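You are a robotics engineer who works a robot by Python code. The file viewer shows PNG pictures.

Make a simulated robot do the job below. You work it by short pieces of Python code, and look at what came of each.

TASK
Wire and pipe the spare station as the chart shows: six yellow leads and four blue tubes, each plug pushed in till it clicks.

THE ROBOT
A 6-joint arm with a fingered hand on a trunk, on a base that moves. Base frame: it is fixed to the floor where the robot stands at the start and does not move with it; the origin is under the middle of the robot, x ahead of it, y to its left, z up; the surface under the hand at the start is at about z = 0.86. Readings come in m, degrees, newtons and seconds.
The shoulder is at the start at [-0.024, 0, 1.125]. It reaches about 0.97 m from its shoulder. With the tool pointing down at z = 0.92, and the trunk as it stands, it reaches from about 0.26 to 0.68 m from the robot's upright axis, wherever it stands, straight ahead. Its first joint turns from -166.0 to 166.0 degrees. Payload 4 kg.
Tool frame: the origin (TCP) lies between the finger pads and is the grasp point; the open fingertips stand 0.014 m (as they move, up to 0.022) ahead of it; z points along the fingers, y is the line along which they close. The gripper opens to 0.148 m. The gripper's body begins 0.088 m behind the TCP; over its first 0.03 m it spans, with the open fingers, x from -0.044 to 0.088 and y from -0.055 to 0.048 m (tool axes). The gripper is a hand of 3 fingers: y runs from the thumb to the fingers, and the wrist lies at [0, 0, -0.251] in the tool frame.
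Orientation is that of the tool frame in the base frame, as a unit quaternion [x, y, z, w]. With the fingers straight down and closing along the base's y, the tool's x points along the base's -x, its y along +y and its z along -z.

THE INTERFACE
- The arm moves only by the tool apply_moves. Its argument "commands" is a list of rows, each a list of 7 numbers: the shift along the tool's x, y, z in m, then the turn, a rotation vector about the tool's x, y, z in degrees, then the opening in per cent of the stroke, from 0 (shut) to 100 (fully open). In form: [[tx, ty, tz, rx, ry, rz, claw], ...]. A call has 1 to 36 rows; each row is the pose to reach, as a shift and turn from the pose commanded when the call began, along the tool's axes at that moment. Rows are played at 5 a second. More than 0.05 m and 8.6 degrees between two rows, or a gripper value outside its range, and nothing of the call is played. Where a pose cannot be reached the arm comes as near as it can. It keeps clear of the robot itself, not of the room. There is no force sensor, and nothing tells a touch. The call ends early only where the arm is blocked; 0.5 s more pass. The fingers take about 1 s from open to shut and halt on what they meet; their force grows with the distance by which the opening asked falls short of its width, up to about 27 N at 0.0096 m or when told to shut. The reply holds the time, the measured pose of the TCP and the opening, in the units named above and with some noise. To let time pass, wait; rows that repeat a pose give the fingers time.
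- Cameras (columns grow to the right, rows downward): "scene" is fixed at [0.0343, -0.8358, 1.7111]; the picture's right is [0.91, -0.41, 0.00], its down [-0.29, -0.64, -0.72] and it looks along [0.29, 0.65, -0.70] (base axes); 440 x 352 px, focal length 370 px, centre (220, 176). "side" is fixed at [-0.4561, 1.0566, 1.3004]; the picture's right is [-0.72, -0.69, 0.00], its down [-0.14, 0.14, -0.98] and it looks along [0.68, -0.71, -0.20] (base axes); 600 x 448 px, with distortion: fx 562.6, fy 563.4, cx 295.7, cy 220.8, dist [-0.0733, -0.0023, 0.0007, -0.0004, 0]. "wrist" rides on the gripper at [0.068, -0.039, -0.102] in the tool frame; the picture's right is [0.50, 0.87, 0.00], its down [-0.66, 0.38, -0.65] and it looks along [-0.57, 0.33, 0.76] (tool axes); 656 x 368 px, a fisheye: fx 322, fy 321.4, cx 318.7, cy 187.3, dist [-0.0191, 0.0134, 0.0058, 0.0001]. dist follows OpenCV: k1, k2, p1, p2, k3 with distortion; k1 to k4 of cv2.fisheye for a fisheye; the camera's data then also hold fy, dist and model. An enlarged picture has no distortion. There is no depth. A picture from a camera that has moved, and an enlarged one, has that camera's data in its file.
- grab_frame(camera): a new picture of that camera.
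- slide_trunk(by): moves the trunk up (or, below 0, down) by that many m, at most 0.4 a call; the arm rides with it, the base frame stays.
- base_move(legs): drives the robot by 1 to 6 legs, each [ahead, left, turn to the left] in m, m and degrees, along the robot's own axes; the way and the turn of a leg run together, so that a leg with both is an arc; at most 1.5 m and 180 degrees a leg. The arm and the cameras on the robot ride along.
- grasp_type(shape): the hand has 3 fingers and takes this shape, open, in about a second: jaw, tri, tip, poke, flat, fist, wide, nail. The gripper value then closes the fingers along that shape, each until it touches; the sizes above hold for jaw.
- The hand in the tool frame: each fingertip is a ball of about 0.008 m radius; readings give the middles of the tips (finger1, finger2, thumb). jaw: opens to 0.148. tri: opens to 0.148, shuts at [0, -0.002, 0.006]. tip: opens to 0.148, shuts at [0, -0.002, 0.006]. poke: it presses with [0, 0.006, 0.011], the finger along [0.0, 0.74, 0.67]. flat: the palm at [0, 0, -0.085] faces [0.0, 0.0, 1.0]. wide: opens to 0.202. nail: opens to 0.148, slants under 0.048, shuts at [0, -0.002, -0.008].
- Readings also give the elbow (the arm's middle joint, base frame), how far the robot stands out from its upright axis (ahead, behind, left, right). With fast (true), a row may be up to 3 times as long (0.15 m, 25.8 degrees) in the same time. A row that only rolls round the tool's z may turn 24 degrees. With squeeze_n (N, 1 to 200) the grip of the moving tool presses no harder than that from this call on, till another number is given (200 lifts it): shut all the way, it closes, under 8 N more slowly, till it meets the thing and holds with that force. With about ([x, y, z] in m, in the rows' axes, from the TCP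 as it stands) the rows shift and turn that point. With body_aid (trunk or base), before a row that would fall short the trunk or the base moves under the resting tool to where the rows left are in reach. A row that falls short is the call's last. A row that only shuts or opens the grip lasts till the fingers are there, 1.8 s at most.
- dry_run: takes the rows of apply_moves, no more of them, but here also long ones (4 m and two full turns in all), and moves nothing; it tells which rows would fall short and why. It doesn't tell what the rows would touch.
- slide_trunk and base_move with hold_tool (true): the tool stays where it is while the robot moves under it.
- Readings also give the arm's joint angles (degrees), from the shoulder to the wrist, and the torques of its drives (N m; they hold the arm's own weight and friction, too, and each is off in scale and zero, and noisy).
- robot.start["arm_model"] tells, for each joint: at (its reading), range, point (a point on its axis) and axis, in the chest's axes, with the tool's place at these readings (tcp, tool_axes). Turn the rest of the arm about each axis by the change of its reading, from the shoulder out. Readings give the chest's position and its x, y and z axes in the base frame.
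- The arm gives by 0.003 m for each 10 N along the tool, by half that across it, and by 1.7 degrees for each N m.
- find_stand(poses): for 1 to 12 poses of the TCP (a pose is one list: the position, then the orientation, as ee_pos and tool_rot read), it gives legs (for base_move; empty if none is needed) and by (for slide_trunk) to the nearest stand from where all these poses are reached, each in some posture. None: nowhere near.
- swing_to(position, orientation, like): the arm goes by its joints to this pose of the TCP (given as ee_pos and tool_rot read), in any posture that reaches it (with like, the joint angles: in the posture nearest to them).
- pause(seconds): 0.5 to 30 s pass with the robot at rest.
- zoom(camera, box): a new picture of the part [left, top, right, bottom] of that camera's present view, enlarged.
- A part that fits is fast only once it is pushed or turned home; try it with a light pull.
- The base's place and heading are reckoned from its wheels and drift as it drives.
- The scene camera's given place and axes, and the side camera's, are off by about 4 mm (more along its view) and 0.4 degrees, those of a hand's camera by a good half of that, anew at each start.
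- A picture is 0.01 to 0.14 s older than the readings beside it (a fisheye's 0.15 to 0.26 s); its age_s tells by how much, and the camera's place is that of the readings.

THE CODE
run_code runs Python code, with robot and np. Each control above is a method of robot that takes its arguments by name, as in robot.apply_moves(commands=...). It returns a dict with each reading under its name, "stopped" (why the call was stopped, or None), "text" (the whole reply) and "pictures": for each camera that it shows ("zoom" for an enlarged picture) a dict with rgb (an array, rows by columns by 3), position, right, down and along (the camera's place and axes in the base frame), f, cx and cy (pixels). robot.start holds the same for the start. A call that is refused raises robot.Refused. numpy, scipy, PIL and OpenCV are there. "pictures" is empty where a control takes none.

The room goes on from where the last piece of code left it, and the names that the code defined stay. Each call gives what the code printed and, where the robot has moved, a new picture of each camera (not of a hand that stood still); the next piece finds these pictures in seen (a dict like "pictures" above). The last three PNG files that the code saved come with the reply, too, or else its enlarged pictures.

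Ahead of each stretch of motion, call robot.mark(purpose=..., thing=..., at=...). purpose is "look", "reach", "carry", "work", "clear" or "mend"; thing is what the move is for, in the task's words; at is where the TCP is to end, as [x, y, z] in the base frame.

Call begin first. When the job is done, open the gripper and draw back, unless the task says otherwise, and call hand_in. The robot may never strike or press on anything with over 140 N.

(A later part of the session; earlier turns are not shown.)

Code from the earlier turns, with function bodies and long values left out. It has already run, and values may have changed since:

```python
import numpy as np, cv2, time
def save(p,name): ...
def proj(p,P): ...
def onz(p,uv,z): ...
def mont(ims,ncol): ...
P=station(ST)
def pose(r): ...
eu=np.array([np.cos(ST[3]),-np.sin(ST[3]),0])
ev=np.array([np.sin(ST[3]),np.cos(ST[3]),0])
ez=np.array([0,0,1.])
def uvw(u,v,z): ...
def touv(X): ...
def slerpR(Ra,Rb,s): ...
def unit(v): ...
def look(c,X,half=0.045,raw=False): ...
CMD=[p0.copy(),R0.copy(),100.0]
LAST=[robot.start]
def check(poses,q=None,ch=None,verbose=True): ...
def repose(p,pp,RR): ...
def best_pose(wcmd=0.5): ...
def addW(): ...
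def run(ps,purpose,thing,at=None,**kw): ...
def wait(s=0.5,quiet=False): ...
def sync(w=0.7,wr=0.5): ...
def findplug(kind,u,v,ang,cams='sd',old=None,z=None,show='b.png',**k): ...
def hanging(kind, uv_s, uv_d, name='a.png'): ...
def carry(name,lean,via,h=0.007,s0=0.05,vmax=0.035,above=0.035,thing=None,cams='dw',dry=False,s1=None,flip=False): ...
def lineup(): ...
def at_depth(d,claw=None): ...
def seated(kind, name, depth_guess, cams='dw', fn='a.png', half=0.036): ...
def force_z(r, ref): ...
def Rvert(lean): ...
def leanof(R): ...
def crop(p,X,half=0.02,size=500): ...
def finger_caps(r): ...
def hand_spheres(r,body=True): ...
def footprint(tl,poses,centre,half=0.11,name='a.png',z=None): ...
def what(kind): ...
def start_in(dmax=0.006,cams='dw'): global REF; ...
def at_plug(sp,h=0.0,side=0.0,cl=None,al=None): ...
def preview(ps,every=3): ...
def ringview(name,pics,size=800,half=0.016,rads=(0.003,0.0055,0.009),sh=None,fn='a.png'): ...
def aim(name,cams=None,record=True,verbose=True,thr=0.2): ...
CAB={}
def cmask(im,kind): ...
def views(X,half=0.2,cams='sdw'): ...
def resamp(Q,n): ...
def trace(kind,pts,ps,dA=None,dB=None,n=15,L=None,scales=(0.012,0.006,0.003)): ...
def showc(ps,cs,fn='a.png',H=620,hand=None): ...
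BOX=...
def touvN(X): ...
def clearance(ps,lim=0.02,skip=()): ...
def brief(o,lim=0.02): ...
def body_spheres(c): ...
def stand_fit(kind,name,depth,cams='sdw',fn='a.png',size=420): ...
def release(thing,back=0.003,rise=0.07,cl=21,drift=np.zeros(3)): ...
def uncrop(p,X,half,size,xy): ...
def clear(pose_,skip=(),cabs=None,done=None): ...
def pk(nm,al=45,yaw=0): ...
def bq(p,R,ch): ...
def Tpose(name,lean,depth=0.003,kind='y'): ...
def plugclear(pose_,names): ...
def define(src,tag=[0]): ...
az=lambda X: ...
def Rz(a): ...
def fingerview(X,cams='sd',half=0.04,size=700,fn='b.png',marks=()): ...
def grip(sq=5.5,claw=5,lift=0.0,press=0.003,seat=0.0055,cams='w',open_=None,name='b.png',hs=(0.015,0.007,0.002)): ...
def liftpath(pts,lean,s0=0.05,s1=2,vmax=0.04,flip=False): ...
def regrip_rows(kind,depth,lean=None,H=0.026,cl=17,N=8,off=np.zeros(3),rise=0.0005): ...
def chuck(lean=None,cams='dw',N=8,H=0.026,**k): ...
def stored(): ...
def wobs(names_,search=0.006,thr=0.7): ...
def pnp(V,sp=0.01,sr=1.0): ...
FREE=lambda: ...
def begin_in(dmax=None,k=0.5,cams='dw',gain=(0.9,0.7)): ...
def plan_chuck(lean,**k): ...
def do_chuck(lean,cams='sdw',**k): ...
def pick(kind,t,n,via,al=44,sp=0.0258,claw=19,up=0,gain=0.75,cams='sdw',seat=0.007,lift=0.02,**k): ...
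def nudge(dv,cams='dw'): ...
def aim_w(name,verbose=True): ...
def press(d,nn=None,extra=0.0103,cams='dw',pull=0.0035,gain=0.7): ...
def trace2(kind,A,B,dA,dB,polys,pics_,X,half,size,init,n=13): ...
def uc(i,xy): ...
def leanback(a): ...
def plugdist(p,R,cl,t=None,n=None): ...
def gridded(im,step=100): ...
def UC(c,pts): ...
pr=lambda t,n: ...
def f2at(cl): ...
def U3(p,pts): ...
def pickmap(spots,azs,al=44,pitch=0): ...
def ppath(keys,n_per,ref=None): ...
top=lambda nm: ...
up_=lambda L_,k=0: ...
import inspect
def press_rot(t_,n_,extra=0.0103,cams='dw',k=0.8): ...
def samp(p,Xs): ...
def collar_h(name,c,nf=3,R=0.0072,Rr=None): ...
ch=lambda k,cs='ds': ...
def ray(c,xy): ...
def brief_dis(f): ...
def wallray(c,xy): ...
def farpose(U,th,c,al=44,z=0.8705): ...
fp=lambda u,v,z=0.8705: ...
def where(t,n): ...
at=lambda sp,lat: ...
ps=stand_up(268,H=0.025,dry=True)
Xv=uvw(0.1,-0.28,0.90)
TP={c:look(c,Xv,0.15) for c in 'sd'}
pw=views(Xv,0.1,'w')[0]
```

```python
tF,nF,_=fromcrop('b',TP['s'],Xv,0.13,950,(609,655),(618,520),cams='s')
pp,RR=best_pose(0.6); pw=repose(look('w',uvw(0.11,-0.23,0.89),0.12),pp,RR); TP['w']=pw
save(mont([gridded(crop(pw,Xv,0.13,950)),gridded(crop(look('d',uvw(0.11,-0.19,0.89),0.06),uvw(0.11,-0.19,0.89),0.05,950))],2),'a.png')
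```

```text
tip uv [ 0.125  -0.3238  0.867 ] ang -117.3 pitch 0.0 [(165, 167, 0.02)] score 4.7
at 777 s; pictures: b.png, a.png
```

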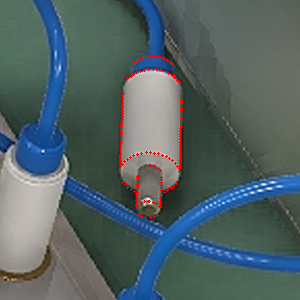

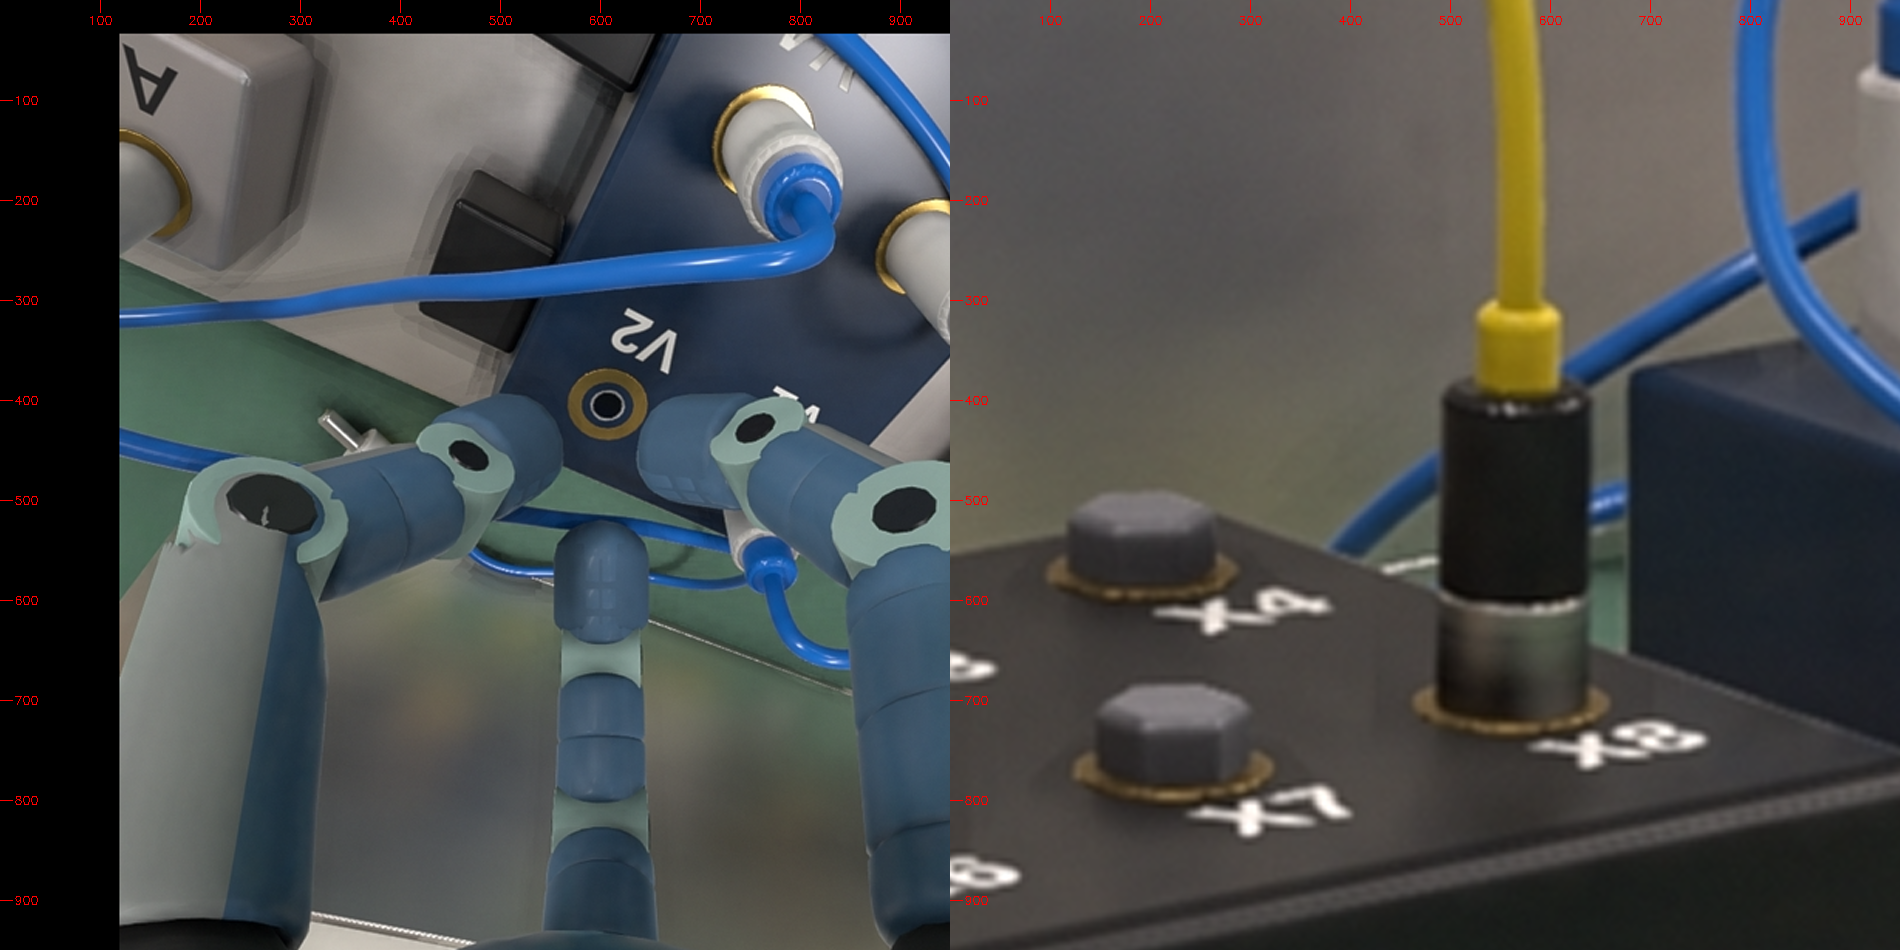

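```python
polys={'s':[[(513,580),(524,520),(520,470),(495,425),(440,385)],[(345,325),(318,295),(305,275),(318,265),(350,273)],[(472,362),(530,410),(595,452),(617,485),(620,510)]],
 'd':[[(795,292),(790,240),(765,215),(735,212),(690,230),(652,258)],[(438,402),(350,450),(260,502),(160,577)],[(222,575),(268,562)]],
 'w':[[(122,436),(200,461)],[(510,513),(570,520),(640,528),(725,546)],[(740,580),(660,583)],[(550,573),(500,570),(472,552)]]}
rear=tF-nF*0.053
C=trace2('b',P['A']+ez*0.04,rear,ez,-nF,polys,TP,Xv,0.13,950,[uvw(0.08,-0.345,0.975),uvw(0.095,-0.27,0.935),uvw(0.10,-0.19,0.885),uvw(0.125,-0.18,0.87),uvw(0.145,-0.24,0.868)],n=17)
CAB['A']=C; sl=np.r_[0,np.cumsum(np.linalg.norm(np.diff(C,axis=0),axis=1))]
for i in range(0,90,4): print('%.3f'%sl[i],touv(C[i]).round(3))
showc([TP['s'],TP['d'],TP['w']],[C],'a.png',H=560)
```

```text
0.000 [ 0.062 -0.362  0.947]
0.017 [ 0.065 -0.359  0.963]
0.032 [ 0.066 -0.349  0.972]
0.047 [ 0.066 -0.334  0.97 ]
0.060 [ 0.069 -0.322  0.964]
0.076 [ 0.078 -0.315  0.954]
0.091 [ 0.085 -0.304  0.945]
0.107 [ 0.084 -0.29   0.941]
0.122 [ 0.08  -0.275  0.937]
0.138 [ 0.077 -0.26   0.933]
0.154 [ 0.076 -0.245  0.928]
0.170 [ 0.075 -0.23   0.923]
0.187 [ 0.077 -0.213  0.919]
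0.203 [ 0.084 -0.202  0.912]
0.220 [ 0.096 -0.196  0.902]
0.236 [ 0.109 -0.19   0.894]
0.252 [ 0.122 -0.19   0.884]
0.268 [ 0.131 -0.199  0.876]
0.285 [ 0.136 -0.215  0.873]
0.301 [ 0.144 -0.229  0.871]
0.319 [ 0.154 -0.244  0.869]
0.335 [ 0.158 -0.259  0.868]
0.351 [ 0.151 -0.273  0.867]
at 777 s; pictures: a.png
```

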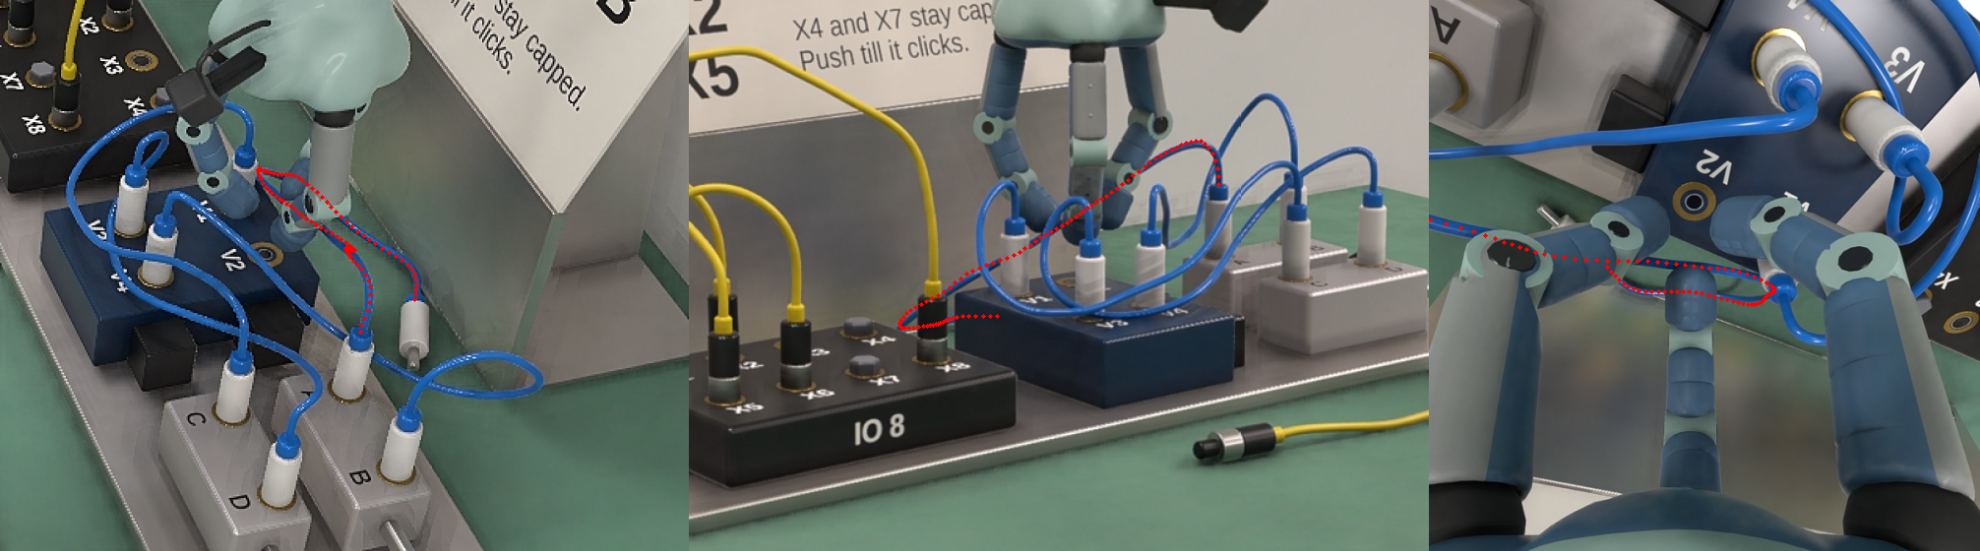

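```python
for xy in [(490,312),(640,510),(770,692)]: print(touv(onz(TP['s'],uncrop(TP['s'],Xv,0.13,950,xy),0.8596)).round(4))
for xy in [(660,622),(840,692)]: print(touv(onz(TP['w'],uncrop(TP['w'],Xv,0.13,950,xy),0.8596)).round(4))
HARD=['V','X','plate','stand','chart','table','pV1','pX8','pA','sol','cyl','pV3','pV4']
res=[]
for s_i in (56,60,64,68,72):
    Xc=C[s_i]-ez*0.003; Xc[2]=max(Xc[2],0.870)
    for th_ in range(90,345,15):
        for tl in (0,8,16,24):
            for ta in ((180,) if tl==0 else (135,180,225)):
                R=Rhand(th_,tl,ta); p_=Xc-R@[0,0.002,0.006]; o=clear((p_,R,15),cabs={k:CAB[k] for k in ('V1','A','S3','V3')},done=['V1','X8','A','V3','V4'])
                h=min((o[k],k) for k in HARD if k!='table'); res.append((round(h[0]*1000,1),h[1],round(sl[s_i],3),th_,tl,ta,round(o['table']*1000),round(o['cV1']*1000),round(o['cA']*1000)))
res.sort(reverse=True)
for x in [x for x in res if x[6]>=-1 and x[8]>=-2][:30]: print(x)
```

```text
[ 0.1583 -0.1798  0.8596]
[ 0.1631 -0.267   0.8596]
[ 0.1651 -0.3397  0.8596]
[ 0.1634 -0.1826  0.8596]
[ 0.1653 -0.0872  0.8596]
(np.float64(7.9), 'plate', np.float64(0.236), 150, 16, 180, 16, 4, 4)
(np.float64(7.8), 'V', np.float64(0.236), 150, 24, 225, 15, -10, 3)
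(np.float64(6.9), 'V', np.float64(0.236), 165, 16, 180, 16, -8, 5)
(np.float64(6.8), 'V', np.float64(0.236), 165, 8, 180, 19, -1, 5)
(np.float64(6.7), 'stand', np.float64(0.236), 270, 16, 180, 17, 2, 3)
(np.float64(6.7), 'stand', np.float64(0.236), 165, 8, 135, 19, 6, 4)
(np.float64(6.5), 'V', np.float64(0.236), 165, 16, 135, 16, 7, 4)
(np.float64(6.5), 'V', np.float64(0.236), 165, 8, 225, 20, -3, 5)
(np.float64(5.6), 'plate', np.float64(0.236), 270, 24, 135, 14, 12, 3)
(np.float64(5.3), 'V', np.float64(0.236), 165, 16, 225, 19, -11, 6)
(np.float64(5.2), 'plate', np.float64(0.236), 165, 24, 135, 14, 9, 4)
(np.float64(5.2), 'plate', np.float64(0.236), 150, 24, 180, 14, -3, 2)
(np.float64(5.2), 'V', np.float64(0.236), 285, 16, 135, 17, 7, 3)
(np.float64(5.1), 'V', np.float64(0.236), 285, 24, 180, 14, -10, 5)
(np.float64(5.1), 'V', np.float64(0.236), 285, 16, 180, 16, -7, 5)
(np.float64(5.1), 'V', np.float64(0.236), 285, 8, 180, 19, 0, 4)
(np.float64(5.0), 'V', np.float64(0.236), 285, 24, 135, 15, 8, 3)
(np.float64(4.6), 'stand', np.float64(0.236), 285, 8, 225, 20, -2, 4)
(np.float64(4.4), 'V', np.float64(0.236), 285, 16, 225, 19, -10, 5)
(np.float64(4.3), 'stand', np.float64(0.236), 150, 16, 225, 18, -3, 4)
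(np.float64(4.2), 'stand', np.float64(0.236), 285, 8, 135, 20, 6, 3)
(np.float64(4.2), 'plate', np.float64(0.236), 165, 24, 180, 13, -10, 6)
(np.float64(4.2), 'plate', np.float64(0.236), 150, 24, 135, 13, 10, 3)
(np.float64(3.4), 'V', np.float64(0.236), 165, 24, 225, 17, -1, 6)
(np.float64(3.4), 'V', np.float64(0.22), 270, 8, 225, 28, -6, -1)
(np.float64(3.3), 'stand', np.float64(0.236), 150, 16, 135, 16, 14, 3)
(np.float64(3.3), 'V', np.float64(0.22), 270, 8, 180, 27, -3, -1)
(np.float64(3.3), 'V', np.float64(0.22), 270, 8, 135, 27, 3, -2)
(np.float64(2.9), 'V', np.float64(0.22), 270, 16, 135, 25, 4, -2)
(np.float64(2.8), 'V', np.float64(0.22), 150, 0, 180, 30, 3, -2)
at 777 s; pictures: none, as the robot has not moved
```

```python
BOX['stand']=(0.160,0.3,-0.352,0.074,0.993)
Rt=Rhand(272,10,165); Xc=C[56]-ez*0.005; pt=Xc-Rt@[0,0.001,0.006]
print(touv(Xc),brief(clear((pt,Rt,16)),0.02),'|',brief(clear((pt,Rt,0)),0.02))
p0,R0=CMD[0].copy(),CMD[1].copy()
keys=[(p0+ez*0.028,R0),(uvw(0.078,-0.235,1.0),slerpR(R0,Rt,0.4)),(pt+ez*0.075,Rt),(pt+ez*0.028,Rt)]
ps=kpath(keys,claw=16,vmax=0.03); check(ps); clearance(ps+[(pt,Rt,16)]); armclear(ps)
```

```text
[ 0.09601499 -0.19592732  0.89672644] cV1 -3 cA -2 V 4 pV1 16 plate 16 cV3 17 stand 19 cV4 20 | cA -9 cV1 -2 V -0 pV1 14 cV3 17 plate 18 cV4 20
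rows 7 margin 57 maxstep 6 err 0.0000 q end [  16.   34.   90.    1.   38. -100.] min|q6| 38
clear mm(row): cV1 -3(7) cA -2(7) V 4(7) cV4 14(0) chart 15(5) pV1 16(7) plate 16(7) cV3 17(7) stand 19(6)
forearm mm(row):  | last elbow [-0.227 -0.144  1.379] wrist [ 0.053 -0.185  1.178]
at 777 s; pictures: none, as the robot has not moved
```

```python
Xc=C[60]-ez*0.005; pt=Xc-Rt@[0,0.001,0.006]
print(touv(Xc),brief(clear((pt,Rt,16)),0.02),'|',brief(clear((pt,Rt,0)),0.02))
keys=[(p0+ez*0.028,R0),(uvw(0.08,-0.235,1.0),slerpR(R0,Rt,0.4)),(pt+ez*0.08-eu*0.004,Rt),(pt+ez*0.03,Rt)]
ps=kpath(keys,claw=16,vmax=0.03); b_=clearance(ps)
if min(b_[k][0] for k in ('chart','stand','pV1'))>0.003:
    r=run(ps,'mend','blue tube (its plug fell behind the valve block)',pt); wait(0.5,True); sync(0.25,0.25)
    Xv=uvw(0.115,-0.2,0.89); pp,RR=best_pose(0.6); TP={c:look(c,Xv,0.08) for c in 'sd'}; TP['w']=repose(look('w',Xv,0.08),pp,RR)
    ims=[]
    for c in 'sdw':
        im=crop(TP[c],Xv,0.065,650).copy(); k=650/(2*0.065/(np.linalg.norm(Xv-TP[c]['position'])/TP[c]['f']))
        for xy in (proj(TP[c],C)-proj(TP[c],Xv))*k+325: cv2.circle(im,(int(xy[0]),int(xy[1])),2,(255,0,0),-1)
        ims.append(gridded(im))
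    save(mont(ims,3),'a.png')
```

```text
[ 0.10907585 -0.19041111  0.88853722] cA 3 stand 6 cV1 8 plate 8 cV3 9 V 11 chart 16 table 16 | cA -7 cV1 8 cV3 9 stand 9 plate 10 V 11 chart 16 table 18
clear mm(row): chart 3(6) stand 6(7) cA 7(0) cV1 10(7) V 13(7) cV4 13(0) cV3 19(0) pV1 19(0)
at 777 s; pictures: none, as the robot has not moved
```

```python
Rt=Rhand(272,14,165); pt=Xc-Rt@[0,0.001,0.006]
print(brief(clear((pt,Rt,16)),0.02))
keys=[(p0+ez*0.028,R0),(uvw(0.077,-0.235,1.0),slerpR(R0,Rt,0.5)),(pt+ez*0.08-eu*0.007+ev*0.002,Rt),(pt+ez*0.03-eu*0.002,Rt)]
ps=kpath(keys,claw=16,vmax=0.03); b_=clearance(ps)
def tubeview(Xv,half=0.065,cams='sdw',fn='a.png',C=None):
    global TP
    pp,RR=best_pose(0.6); TP={c:(repose(look('w',Xv,half*1.25),pp,RR) if c=='w' else look(c,Xv,half*1.25)) for c in cams}; ims=[]
    for c in cams:
        im=crop(TP[c],Xv,half,650).copy(); k=650/(2*half/(np.linalg.norm(Xv-TP[c]['position'])/TP[c]['f']))
        if C is not None:
            for xy in (proj(TP[c],C)-proj(TP[c],Xv))*k+325: cv2.circle(im,(int(xy[0]),int(xy[1])),2,(255,0,0),-1)
        ims.append(gridded(im))
    save(mont(ims,3),fn)
if min(b_[k][0] for k in ('chart','stand','pV1'))>0.005:
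    r=run(ps,'mend','blue tube (its plug fell behind the valve block)',pt); wait(0.5,True); sync(0.25,0.25)
    Xv=uvw(0.115,-0.2,0.89); tubeview(Xv,C=C)
```

```text
cV3 2 cA 3 cV1 5 plate 6 stand 10 V 11 table 15 cV4 17
clear mm(row): cA 7(0) cV1 8(7) chart 8(6) V 12(7) stand 12(7) cV4 14(0) cV3 19(0) pV1 19(0)
rows 8 margin 55 maxstep 7 err 0.0000 q end [ 15.  35.  92.  -0.  32. -97.] min|q6| 32
t 778.9 stop None uvz [ 0.1039 -0.1909  0.9262] err(world mm) [-1.8  0.4  1.8] rot [ 0.01  0.24 -0.09] gap 0.023
  tips [[16.3, 10.5, 5.7], [-17.1, 10.7, 5.8], [0.1, -19.3, 6.1]] q [15.2, 34.4, 0.0, 91.8, -0.6, 32.9, -97.3] tq [0.07, -21.02, 0.07, -5.73, -0.09, -0.3, 0.07]
at 779 s; pictures: scene, wrist, side, a.png
```

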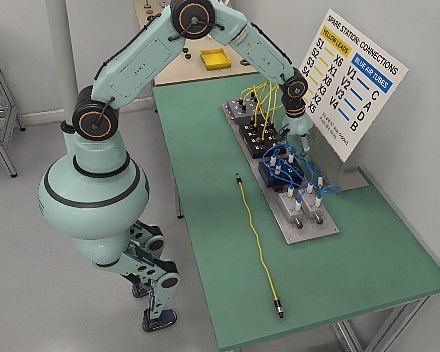

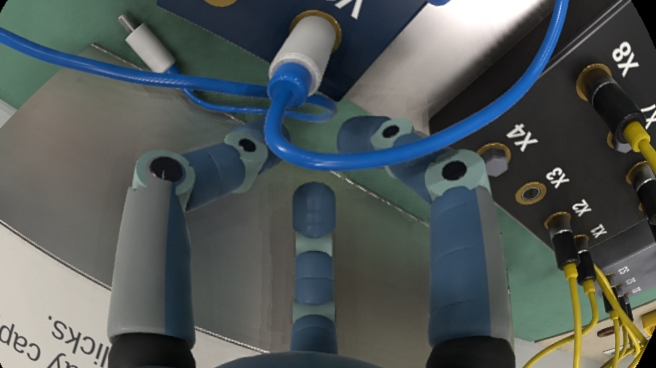

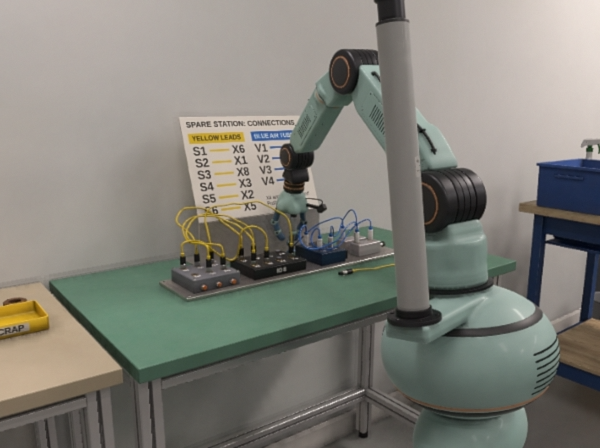

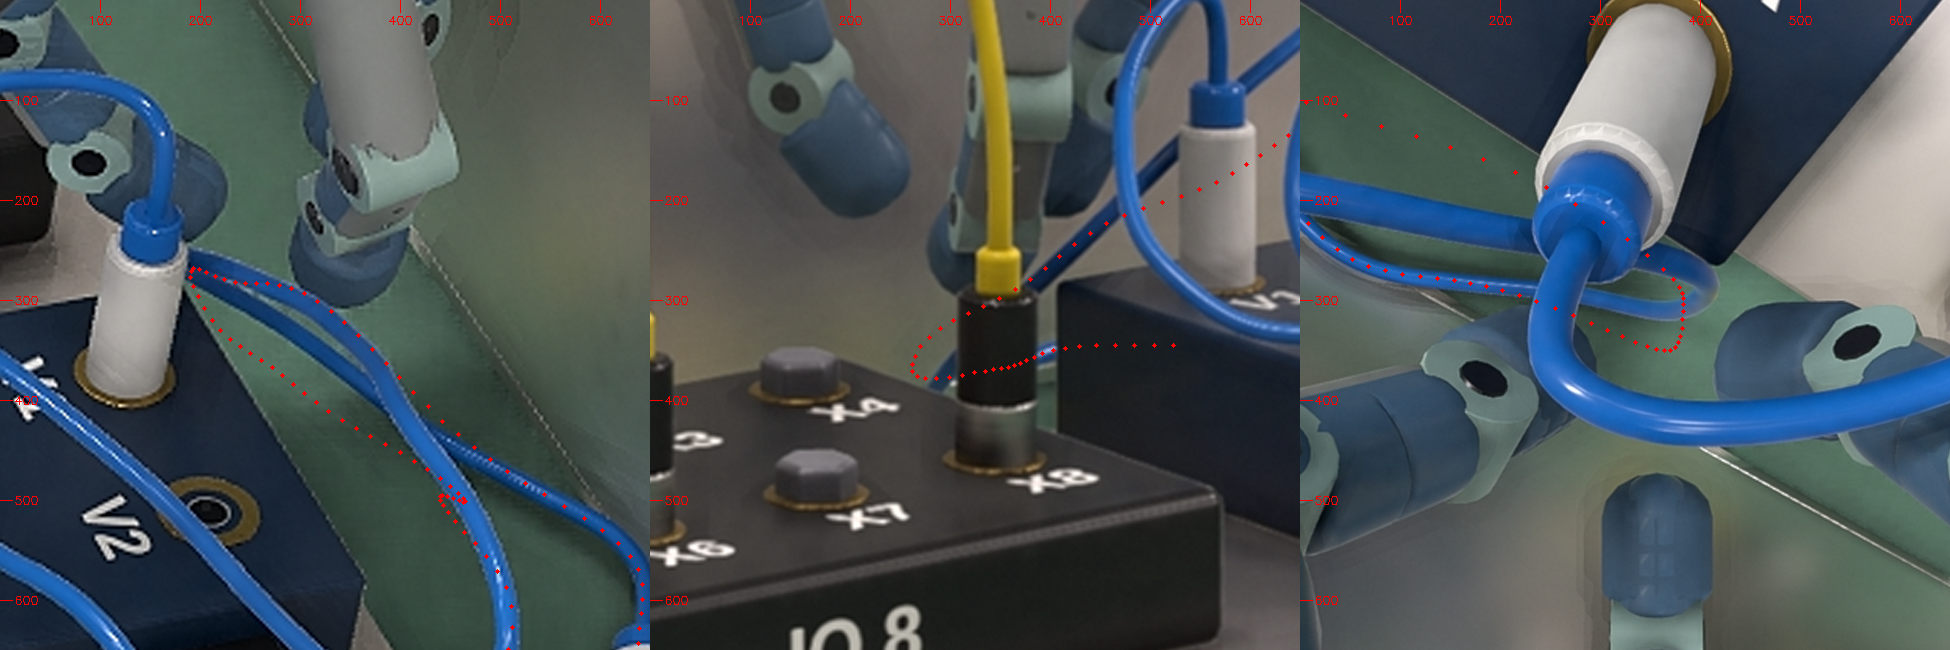

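```python
polys={'s':[[(505,640),(497,570),(465,500),(415,425),(385,370),(330,310),(280,283),(200,261)],[(197,284),(260,315),(380,395),(450,447),(560,500),(620,550),(640,620)]],
 'd':[[(645,35),(595,80),(525,150),(465,210),(385,285),(297,383)],[(390,352),(405,350)]],
 'w':[[(3,190),(120,212),(230,235),(350,255),(398,268),(410,288),(385,308),(320,305),(230,285),(130,277),(50,255),(3,224)]]}
U=touv(tF); tF,nF,_=findplug('b',U[0],U[1],243,cams='s',show=None); rear=tF-nF*0.053
C=trace2('b',P['A']+ez*0.04,rear,ez,-nF,polys,TP,Xv,0.065,650,[uvw(0.07,-0.345,0.975),uvw(0.095,-0.27,0.945),uvw(0.10,-0.2,0.90),uvw(0.115,-0.19,0.872),uvw(0.145,-0.24,0.868)],n=19)
CAB['A']=C; sl=np.r_[0,np.cumsum(np.linalg.norm(np.diff(C,axis=0),axis=1))]
for i in range(0,90,3): print(i,'%.3f'%sl[i],touv(C[i]).round(3))
tubeview(Xv,C=C)
```

```text
tip uv [ 0.1256 -0.3242  0.8669] ang -117.3 pitch -0.2 [(167, 167, 0.01)] score 4.8
0 0.000 [ 0.062 -0.362  0.947]
3 0.012 [ 0.063 -0.361  0.958]
6 0.024 [ 0.065 -0.356  0.969]
9 0.037 [ 0.064 -0.347  0.978]
12 0.049 [ 0.062 -0.337  0.985]
15 0.061 [ 0.059 -0.325  0.988]
18 0.074 [ 0.057 -0.313  0.989]
21 0.086 [ 0.056 -0.301  0.987]
24 0.099 [ 0.054 -0.29   0.981]
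27 0.111 [ 0.054 -0.28   0.973]
30 0.124 [ 0.058 -0.271  0.966]
33 0.137 [ 0.066 -0.262  0.96 ]
36 0.150 [ 0.074 -0.255  0.953]
39 0.163 [ 0.081 -0.249  0.945]
42 0.176 [ 0.089 -0.243  0.936]
45 0.189 [ 0.096 -0.236  0.926]
48 0.201 [ 0.098 -0.228  0.918]
51 0.213 [ 0.096 -0.217  0.914]
54 0.226 [ 0.091 -0.205  0.914]
57 0.239 [ 0.087 -0.195  0.908]
60 0.253 [ 0.089 -0.187  0.898]
63 0.267 [ 0.098 -0.183  0.888]
66 0.279 [ 0.104 -0.188  0.879]
69 0.293 [ 0.108 -0.2    0.874]
72 0.305 [ 0.117 -0.208  0.878]
75 0.317 [ 0.12  -0.218  0.881]
78 0.334 [ 0.118 -0.234  0.877]
81 0.349 [ 0.128 -0.244  0.878]
84 0.369 [ 0.145 -0.252  0.88 ]
87 0.389 [ 0.152 -0.268  0.871]
at 779 s; pictures: a.png
```

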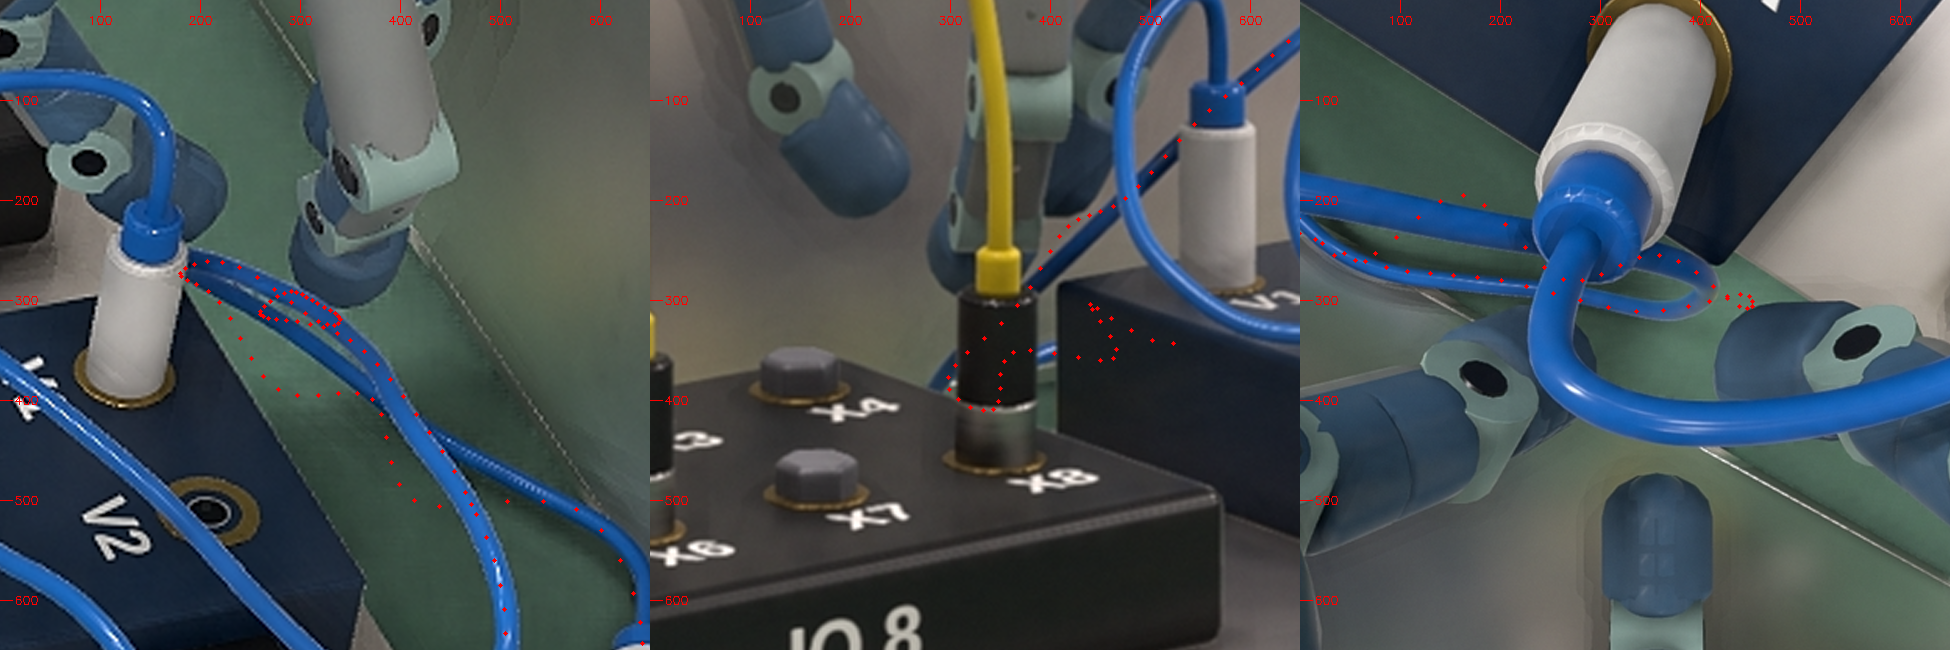

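```python
def strand(pts,others,c0='w',half=0.065,size=650,zr=(0.86,1.0)):
    out=[]
    for xy in pts:
        uv=uncrop(TP[c0],Xv,half,size,xy); Xs=np.array([onz(TP[c0],uv,z) for z in np.arange(zr[0],zr[1],0.0005)]); ds=[]
        for c,pl_ in others.items():
            Q=resamp(np.array([np.r_[uncrop(TP[c],Xv,half,size,q),0] for q in pl_]),300)[:,:2]; k=np.linalg.norm(Xv-TP[c]['position'])/TP[c]['f']
            ds.append(np.linalg.norm(proj(TP[c],Xs)[:,None]-Q[None],axis=2).min(1)*k*1000)
        ds=np.array(ds); i=(ds**2).sum(0).argmin(); print(xy,touv(Xs[i]).round(4),ds[:,i].round(1),[round(Xs[d.argmin()][2],4) for d in ds]); out.append(Xs[i])
    return np.array(out)
up=strand([(3,190),(120,212),(230,235),(300,247),(350,255),(398,268),(410,288),(385,308)],{'s':polys['s'][0]+[(170,262)],'d':polys['d'][0]+[(280,405)]})
lo=strand([(385,308),(320,305),(230,285),(130,277),(50,255),(3,224)],{'s':[(170,275)]+polys['s'][1]})
```

```text
(3, 190) [ 0.0686 -0.2446  0.9515] [0.2 0.4] [np.float64(0.911), np.float64(0.9515)]
(120, 212) [ 0.069  -0.2355  0.9455] [0.3 0.6] [np.float64(0.876), np.float64(0.9475)]
(230, 235) [ 0.0711 -0.225   0.937 ] [0.3 0.6] [np.float64(0.9365), np.float64(0.94)]
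(300, 247) [ 0.0727 -0.217   0.93  ] [0.2 0.7] [np.float64(0.9295), np.float64(0.9335)]
(350, 255) [ 0.0737 -0.2105  0.9245] [0.5 0.8] [np.float64(0.924), np.float64(0.9285)]
(398, 268) [ 0.0769 -0.2024  0.9165] [0.5 1. ] [np.float64(0.916), np.float64(0.9205)]
(410, 288) [ 0.0822 -0.1978  0.9115] [0.2 0.4] [np.float64(0.912), np.float64(0.91)]
(385, 308) [ 0.0904 -0.1978  0.908 ] [1.1 2.5] [np.float64(0.911), np.float64(0.8795)]
(385, 308) [ 0.1059 -0.1921  0.8875] [0.1] [np.float64(0.8875)]
(320, 305) [ 0.1219 -0.2006  0.877 ] [0.1] [np.float64(0.877)]
(230, 285) [ 0.1367 -0.218   0.869 ] [0.1] [np.float64(0.869)]
(130, 277) [ 0.1459 -0.2377  0.873 ] [0.1] [np.float64(0.873)]
(50, 255) [ 0.1394 -0.2522  0.8855] [0.] [np.float64(0.8855)]
(3, 224) [ 0.1536 -0.2664  0.87  ] [0.1] [np.float64(0.87)]
at 779 s; pictures: none, as the robot has not moved
```

```python
CAB['A']=resamp(np.array([P['A']+ez*0.04,uvw(.064,-.345,.978),uvw(.062,-.30,.98)]+list(up[:7])+list(lo[[0,1,2,3,5]])+[rear]),90)
Xc=uvw(0.110,-0.192,0.8835); pt=Xc-Rt@[0,0.001,0.006]; print(brief(clear((pt,Rt,15)),0.02))
off=CMD[0]-pose(LAST[0])[0]
rows=[(pt+ez*0.022-eu*0.001,Rt,16),(pt+ez*0.009,Rt,16),(pt+ez*0.002,Rt,16),(pt,Rt,16),(pt,Rt,0),(pt,Rt,0)]
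r=run(rows,'mend','blue tube (its plug fell behind the valve block)',squeeze_n=9)
if r:
    r=run([(pt+ez*h-eu*h*0.1,Rt,0) for h in (0.006,0.018,0.032,0.04)],'mend','blue tube'); wait(0.5,True); tubeview(uvw(0.115,-0.22,0.91),0.08)
```

```text
cV3 -1 cV1 -0 plate 1 cA 7 stand 9 table 10 V 10 cV4 14 pV3 17
rows 6 margin 55 maxstep 2 err 0.0000 q end [ 15.  38.  91.  -1.  29. -97.] min|q6| 29
t 781.9 stop None uvz [ 0.1076 -0.1936  0.8899] err(world mm) [-1.1 -0.8  0.5] rot [ 0.    0.13 -0.08] gap 0.0
  tips [[8.2, 4.8, 8.6], [-8.1, 5.7, 7.5], [0.6, -7.3, 9.0]] q [15.3, 38.3, 0.0, 91.3, -0.6, 29.4, -97.2] tq [0.72, -21.22, 0.08, -6.07, -0.06, -0.21, 0.06]
rows 4 margin 55 maxstep 2 err 0.0000 q end [ 15.  34.  92.  -0.  33. -98.] min|q6| 30
t 783.3 stop None uvz [ 0.105  -0.1912  0.9271] err(world mm) [ 0.6  1.3 -2.3] rot [ 0.01  0.24 -0.09] gap 0.0
  tips [[8.2, 4.8, 8.6], [-8.5, 5.0, 6.8], [-0.4, -6.2, 8.2]] q [15.4, 34.2, 0.0, 91.8, -0.5, 33.1, -97.5] tq [0.5, -21.16, -0.2, -5.87, 0.15, -0.29, 0.08]
at 784 s; pictures: scene, wrist, side, a.png
```

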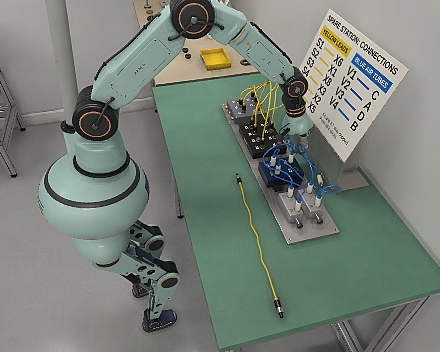

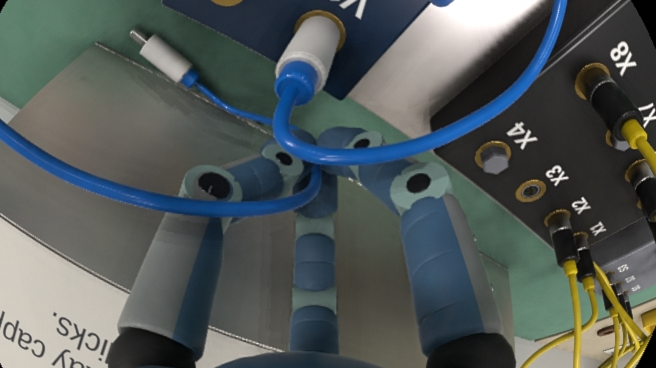

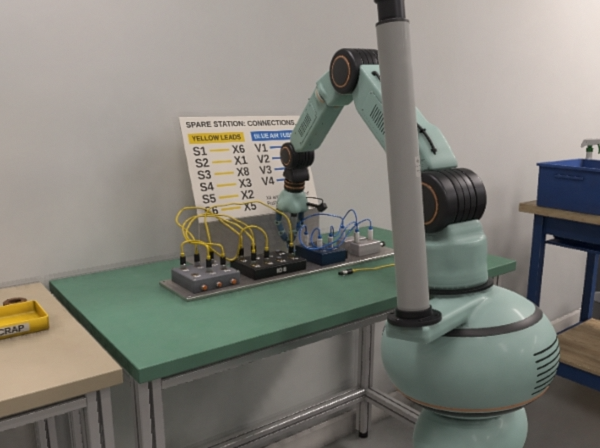

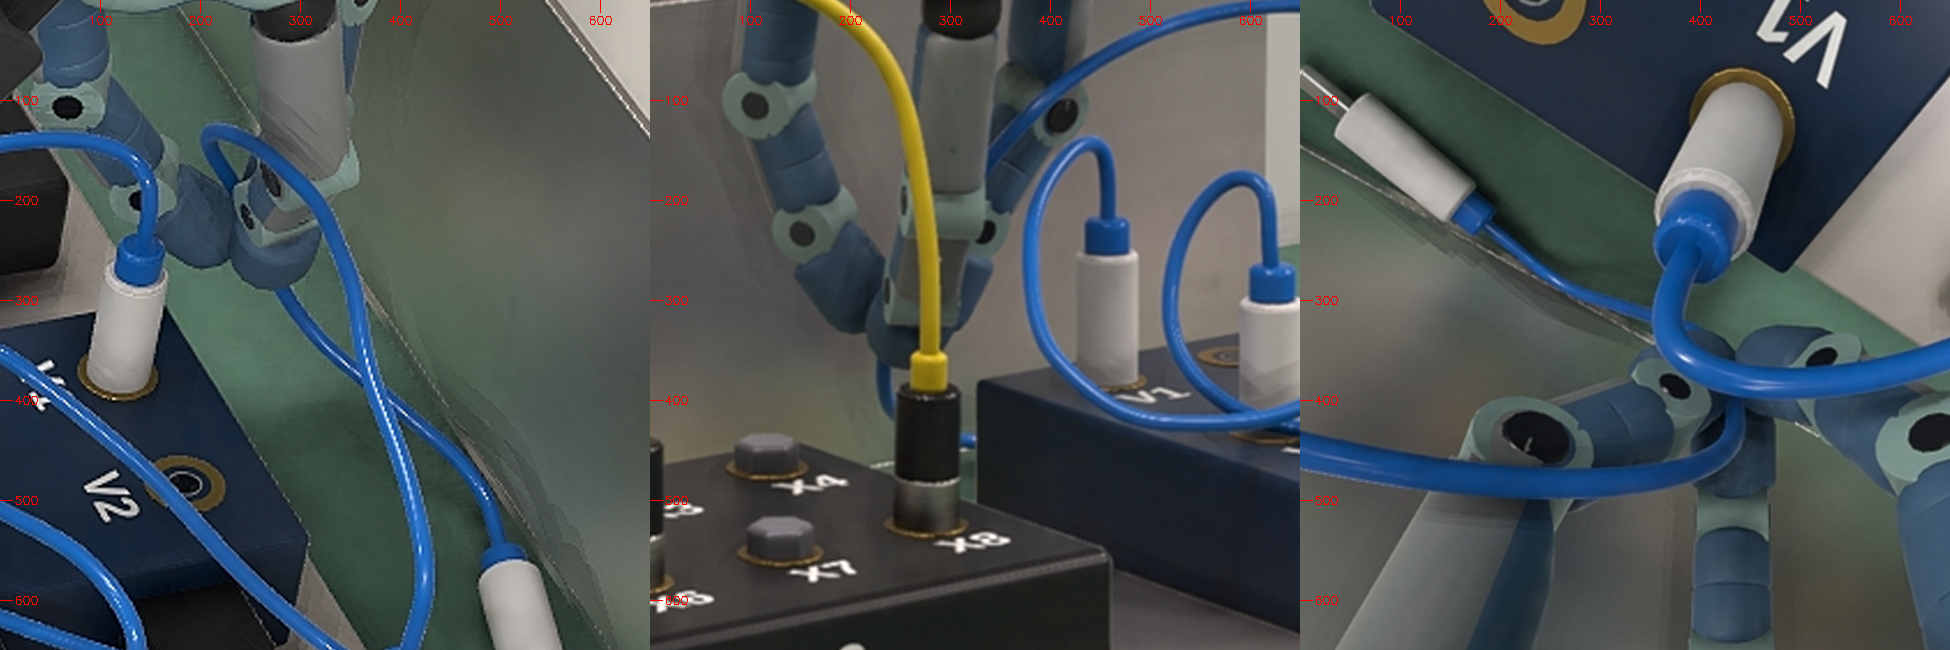

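```python
CAB.pop('A',None); TIP=np.array([0,0.001,0.007])
keys=[(uvw(0.10,-0.205,0.99),Rhand(268,12,165)),(uvw(0.095,-0.26,1.07),Rhand(255,7,165)),(uvw(0.088,-0.325,1.118),Rhand(238,2,165))]
ps=kpath(keys,ref=TIP,vmax=0.028); check(ps); b_=clearance(ps)
if min(b_[k][0] for k in ('chart','stand','pV1'))>0.005:
    r=run(ps,'mend','blue tube (lift its plug out from behind the valve block)'); wait(0.8,True); sync(0.25,0.25)
    ps_=views(uvw(0.07,-0.33,1.03),0.17,'sd'); showc(ps_,[],'a.png',H=700)
```

```text
rows 11 margin 35 maxstep 5 err 0.0000 q end [ 30.  33.  58.   4.  80. -79.] min|q6| 35
clear mm(row): cV1 8(0) chart 12(0) stand 16(0) V 19(0)
rows 11 margin 35 maxstep 5 err 0.0000 q end [ 30.  33.  58.   4.  80. -79.] min|q6| 35
t 786.3 stop None uvz [ 0.088  -0.3264  1.1234] err(world mm) [ 0.7 -0.7 -1.6] rot [0.07 0.15 0.09] gap 0.0
  tips [[8.2, 4.8, 8.6], [-6.3, 4.9, 7.2], [-0.4, -6.2, 8.2]] q [30.2, 33.7, 0.0, 57.9, 4.1, 80.0, -79.4] tq [0.52, -21.91, 0.23, -7.34, -0.02, -0.04, 0.05]
at 787 s; pictures: scene, wrist, side, a.png
```

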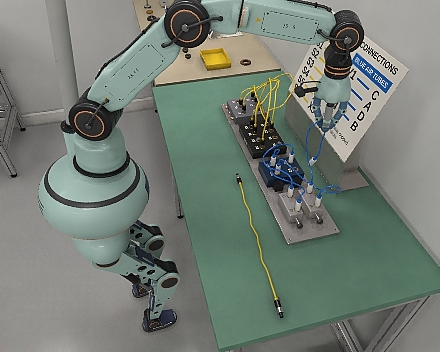

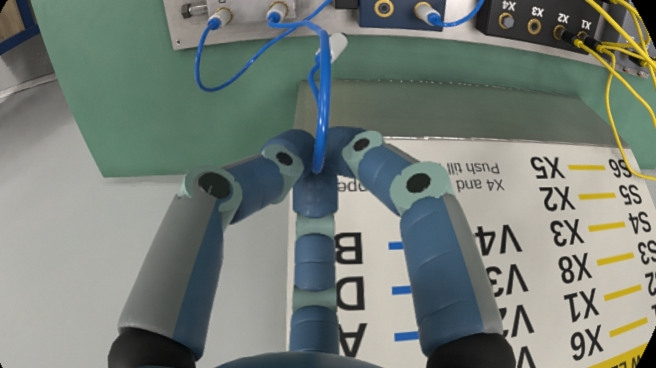

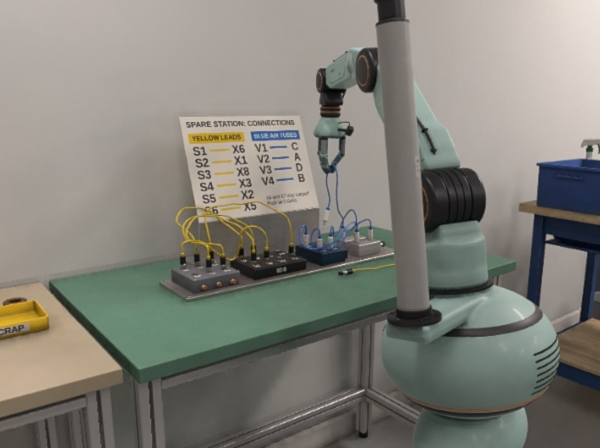

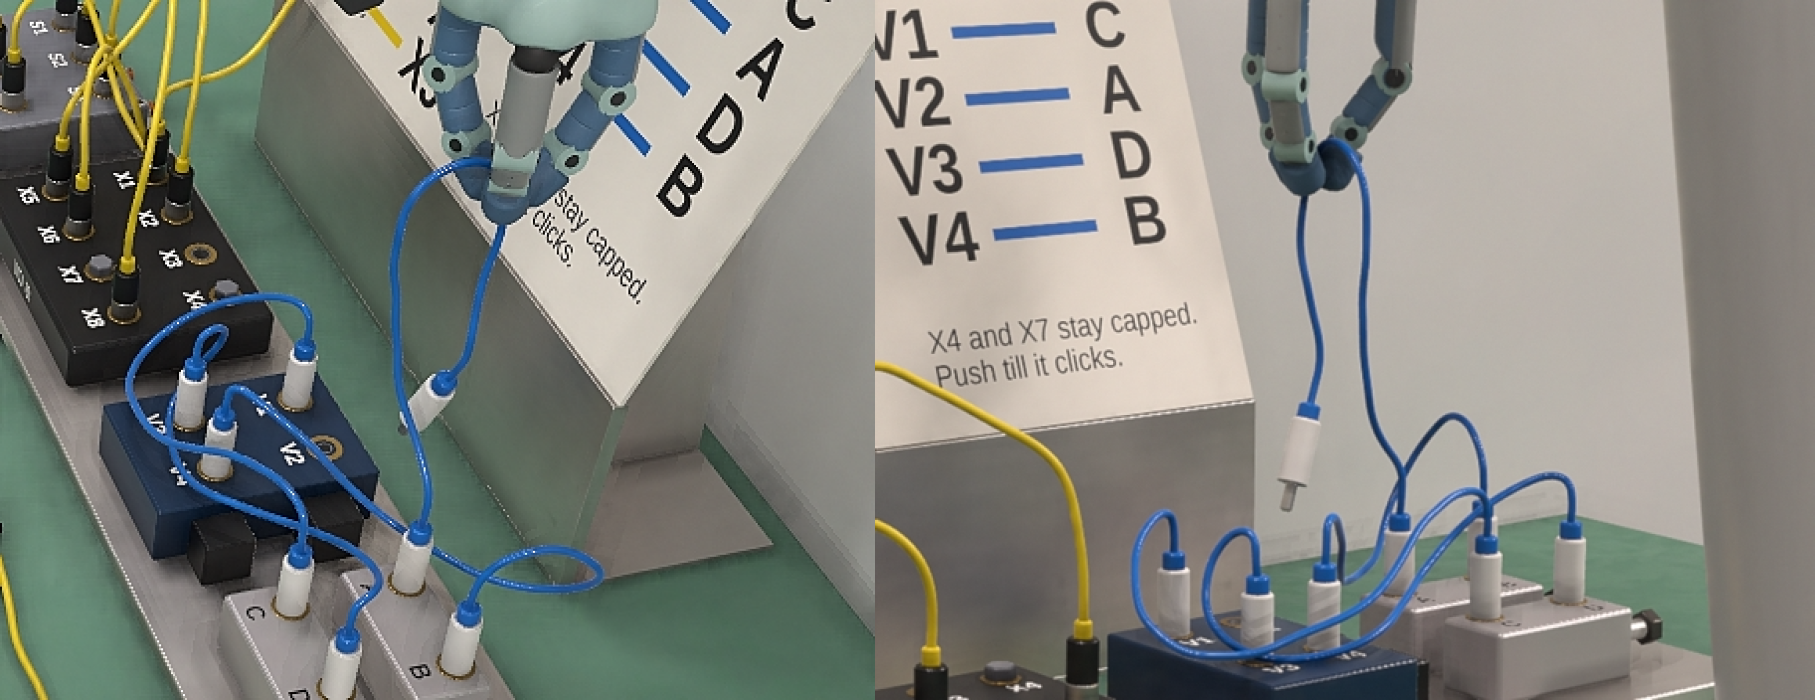

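```python
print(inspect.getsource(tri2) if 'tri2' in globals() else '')
def tri_(pa,xa,pb,xb):
    A=np.zeros((3,3)); b=np.zeros(3)
    for p_,x in ((pa,xa),(pb,xb)):
        o,d=ray(p_,x); M=np.eye(3)-np.outer(d,d); A+=M; b+=M@o
    return np.linalg.solve(A,b)
ks=ps_[0]['rgb'].shape[0]/700; kd=ps_[1]['rgb'].shape[0]/700
tip_=tri_(ps_[0],np.array([402,431])*ks,ps_[1],np.array([412,508])*kd); rear_=tri_(ps_[0],np.array([443,379])*ks,ps_[1],np.array([433,405])*kd); n_=unit(tip_-rear_)
print(touv(tip_).round(3),touv(rear_).round(3),'az %.0f pitch %.0f'%(np.degrees(np.arctan2(n_@ev,n_@eu)),np.degrees(np.arcsin(n_[2]))),touv(CMD[0]+CMD[1]@TIP).round(3))
X=uvw(-0.13,-0.42,0.862); p=look('s',X,0.3); im=crop(p,X,0.3,1000).copy(); k=1000/(0.6/(np.linalg.norm(X-p['position'])/p['f']))
for u in np.arange(-0.3,0.0,0.05):
    for v in np.arange(-0.7,-0.1,0.05):
        xy=(proj(p,uvw(u,v,0.862))-proj(p,X))*k+500; cv2.circle(im,(int(xy[0]),int(xy[1])),2,(255,0,0),-1)
        if abs(u+0.2)<0.01 or abs(v+0.4)<0.01: cv2.putText(im,'%.2f,%.2f'%(u,v),(int(xy[0])+3,int(xy[1])-3),0,0.35,(255,255,255),1)
save(im,'a.png')
```

```text
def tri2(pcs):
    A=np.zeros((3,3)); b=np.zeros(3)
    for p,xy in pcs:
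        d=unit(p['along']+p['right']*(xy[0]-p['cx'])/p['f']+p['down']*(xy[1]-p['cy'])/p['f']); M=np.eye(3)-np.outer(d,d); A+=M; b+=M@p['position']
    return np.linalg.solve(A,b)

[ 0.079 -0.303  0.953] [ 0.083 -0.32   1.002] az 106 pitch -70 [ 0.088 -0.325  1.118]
at 788 s; pictures: a.png
```

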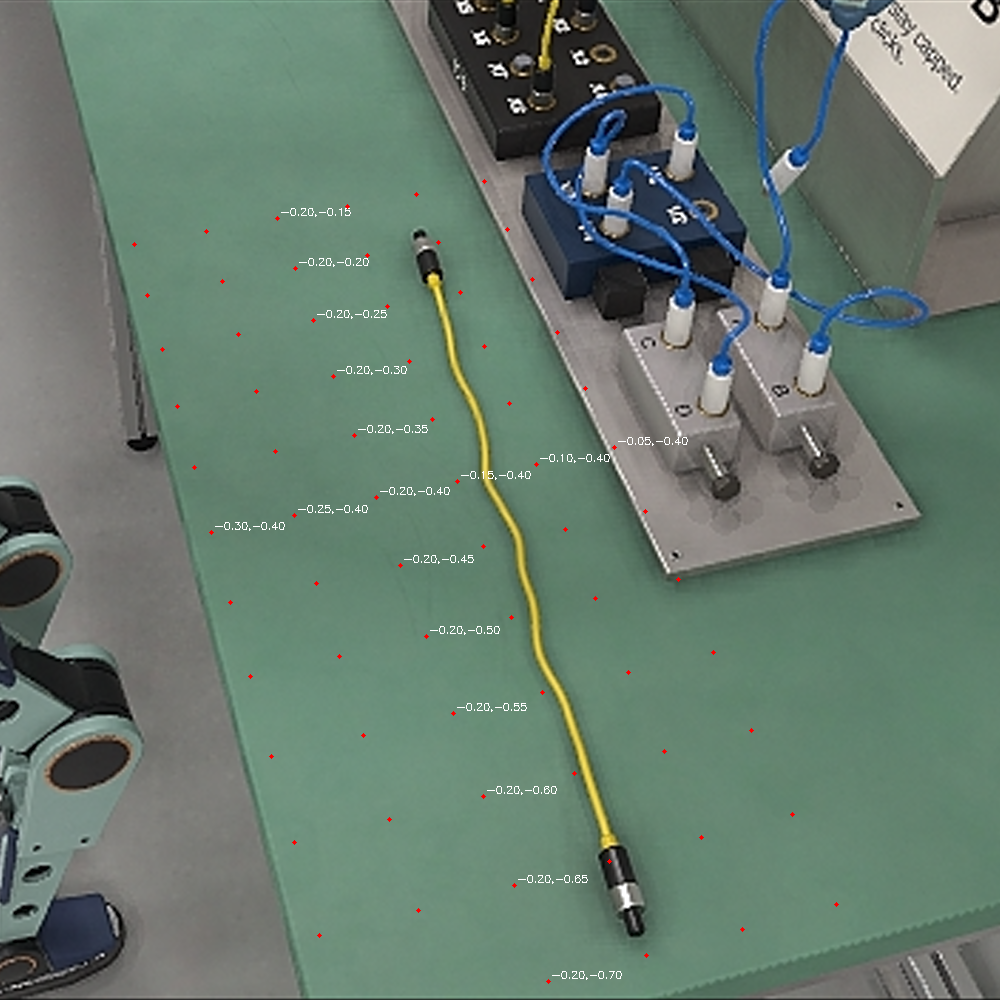

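```python
keys=[(uvw(0.04,-0.318,1.128),Rhand(262,3,0)),(uvw(-0.02,-0.318,1.117),Rhand(283,11,0)),(uvw(-0.075,-0.327,1.075),Rhand(296,21,0)),(uvw(-0.11,-0.335,1.03),Rhand(300,27,0))]
ps=kpath(keys,ref=TIP,vmax=0.026); ok=check(ps); b_=clearance(ps,0.03); armclear(ps)
print([round(np.linalg.norm(p_+R_@TIP-P['A']-ez*0.043),3) for p_,R_,c_ in ps])
```

```text
rows 13 margin 29 maxstep 7 err 0.0000 q end [  33.   28.   88.   -7.   82. -142.] min|q6| 81
clear mm(row): 
forearm mm(row):  | last elbow [-0.274 -0.199  1.412] wrist [ 0.008 -0.336  1.26 ]
[np.float64(0.176), np.float64(0.18), np.float64(0.183), np.float64(0.185), np.float64(0.187), np.float64(0.189), np.float64(0.192), np.float64(0.191), np.float64(0.189), np.float64(0.189), np.float64(0.19), np.float64(0.191), np.float64(0.192)]
at 788 s; pictures: none, as the robot has not moved
```

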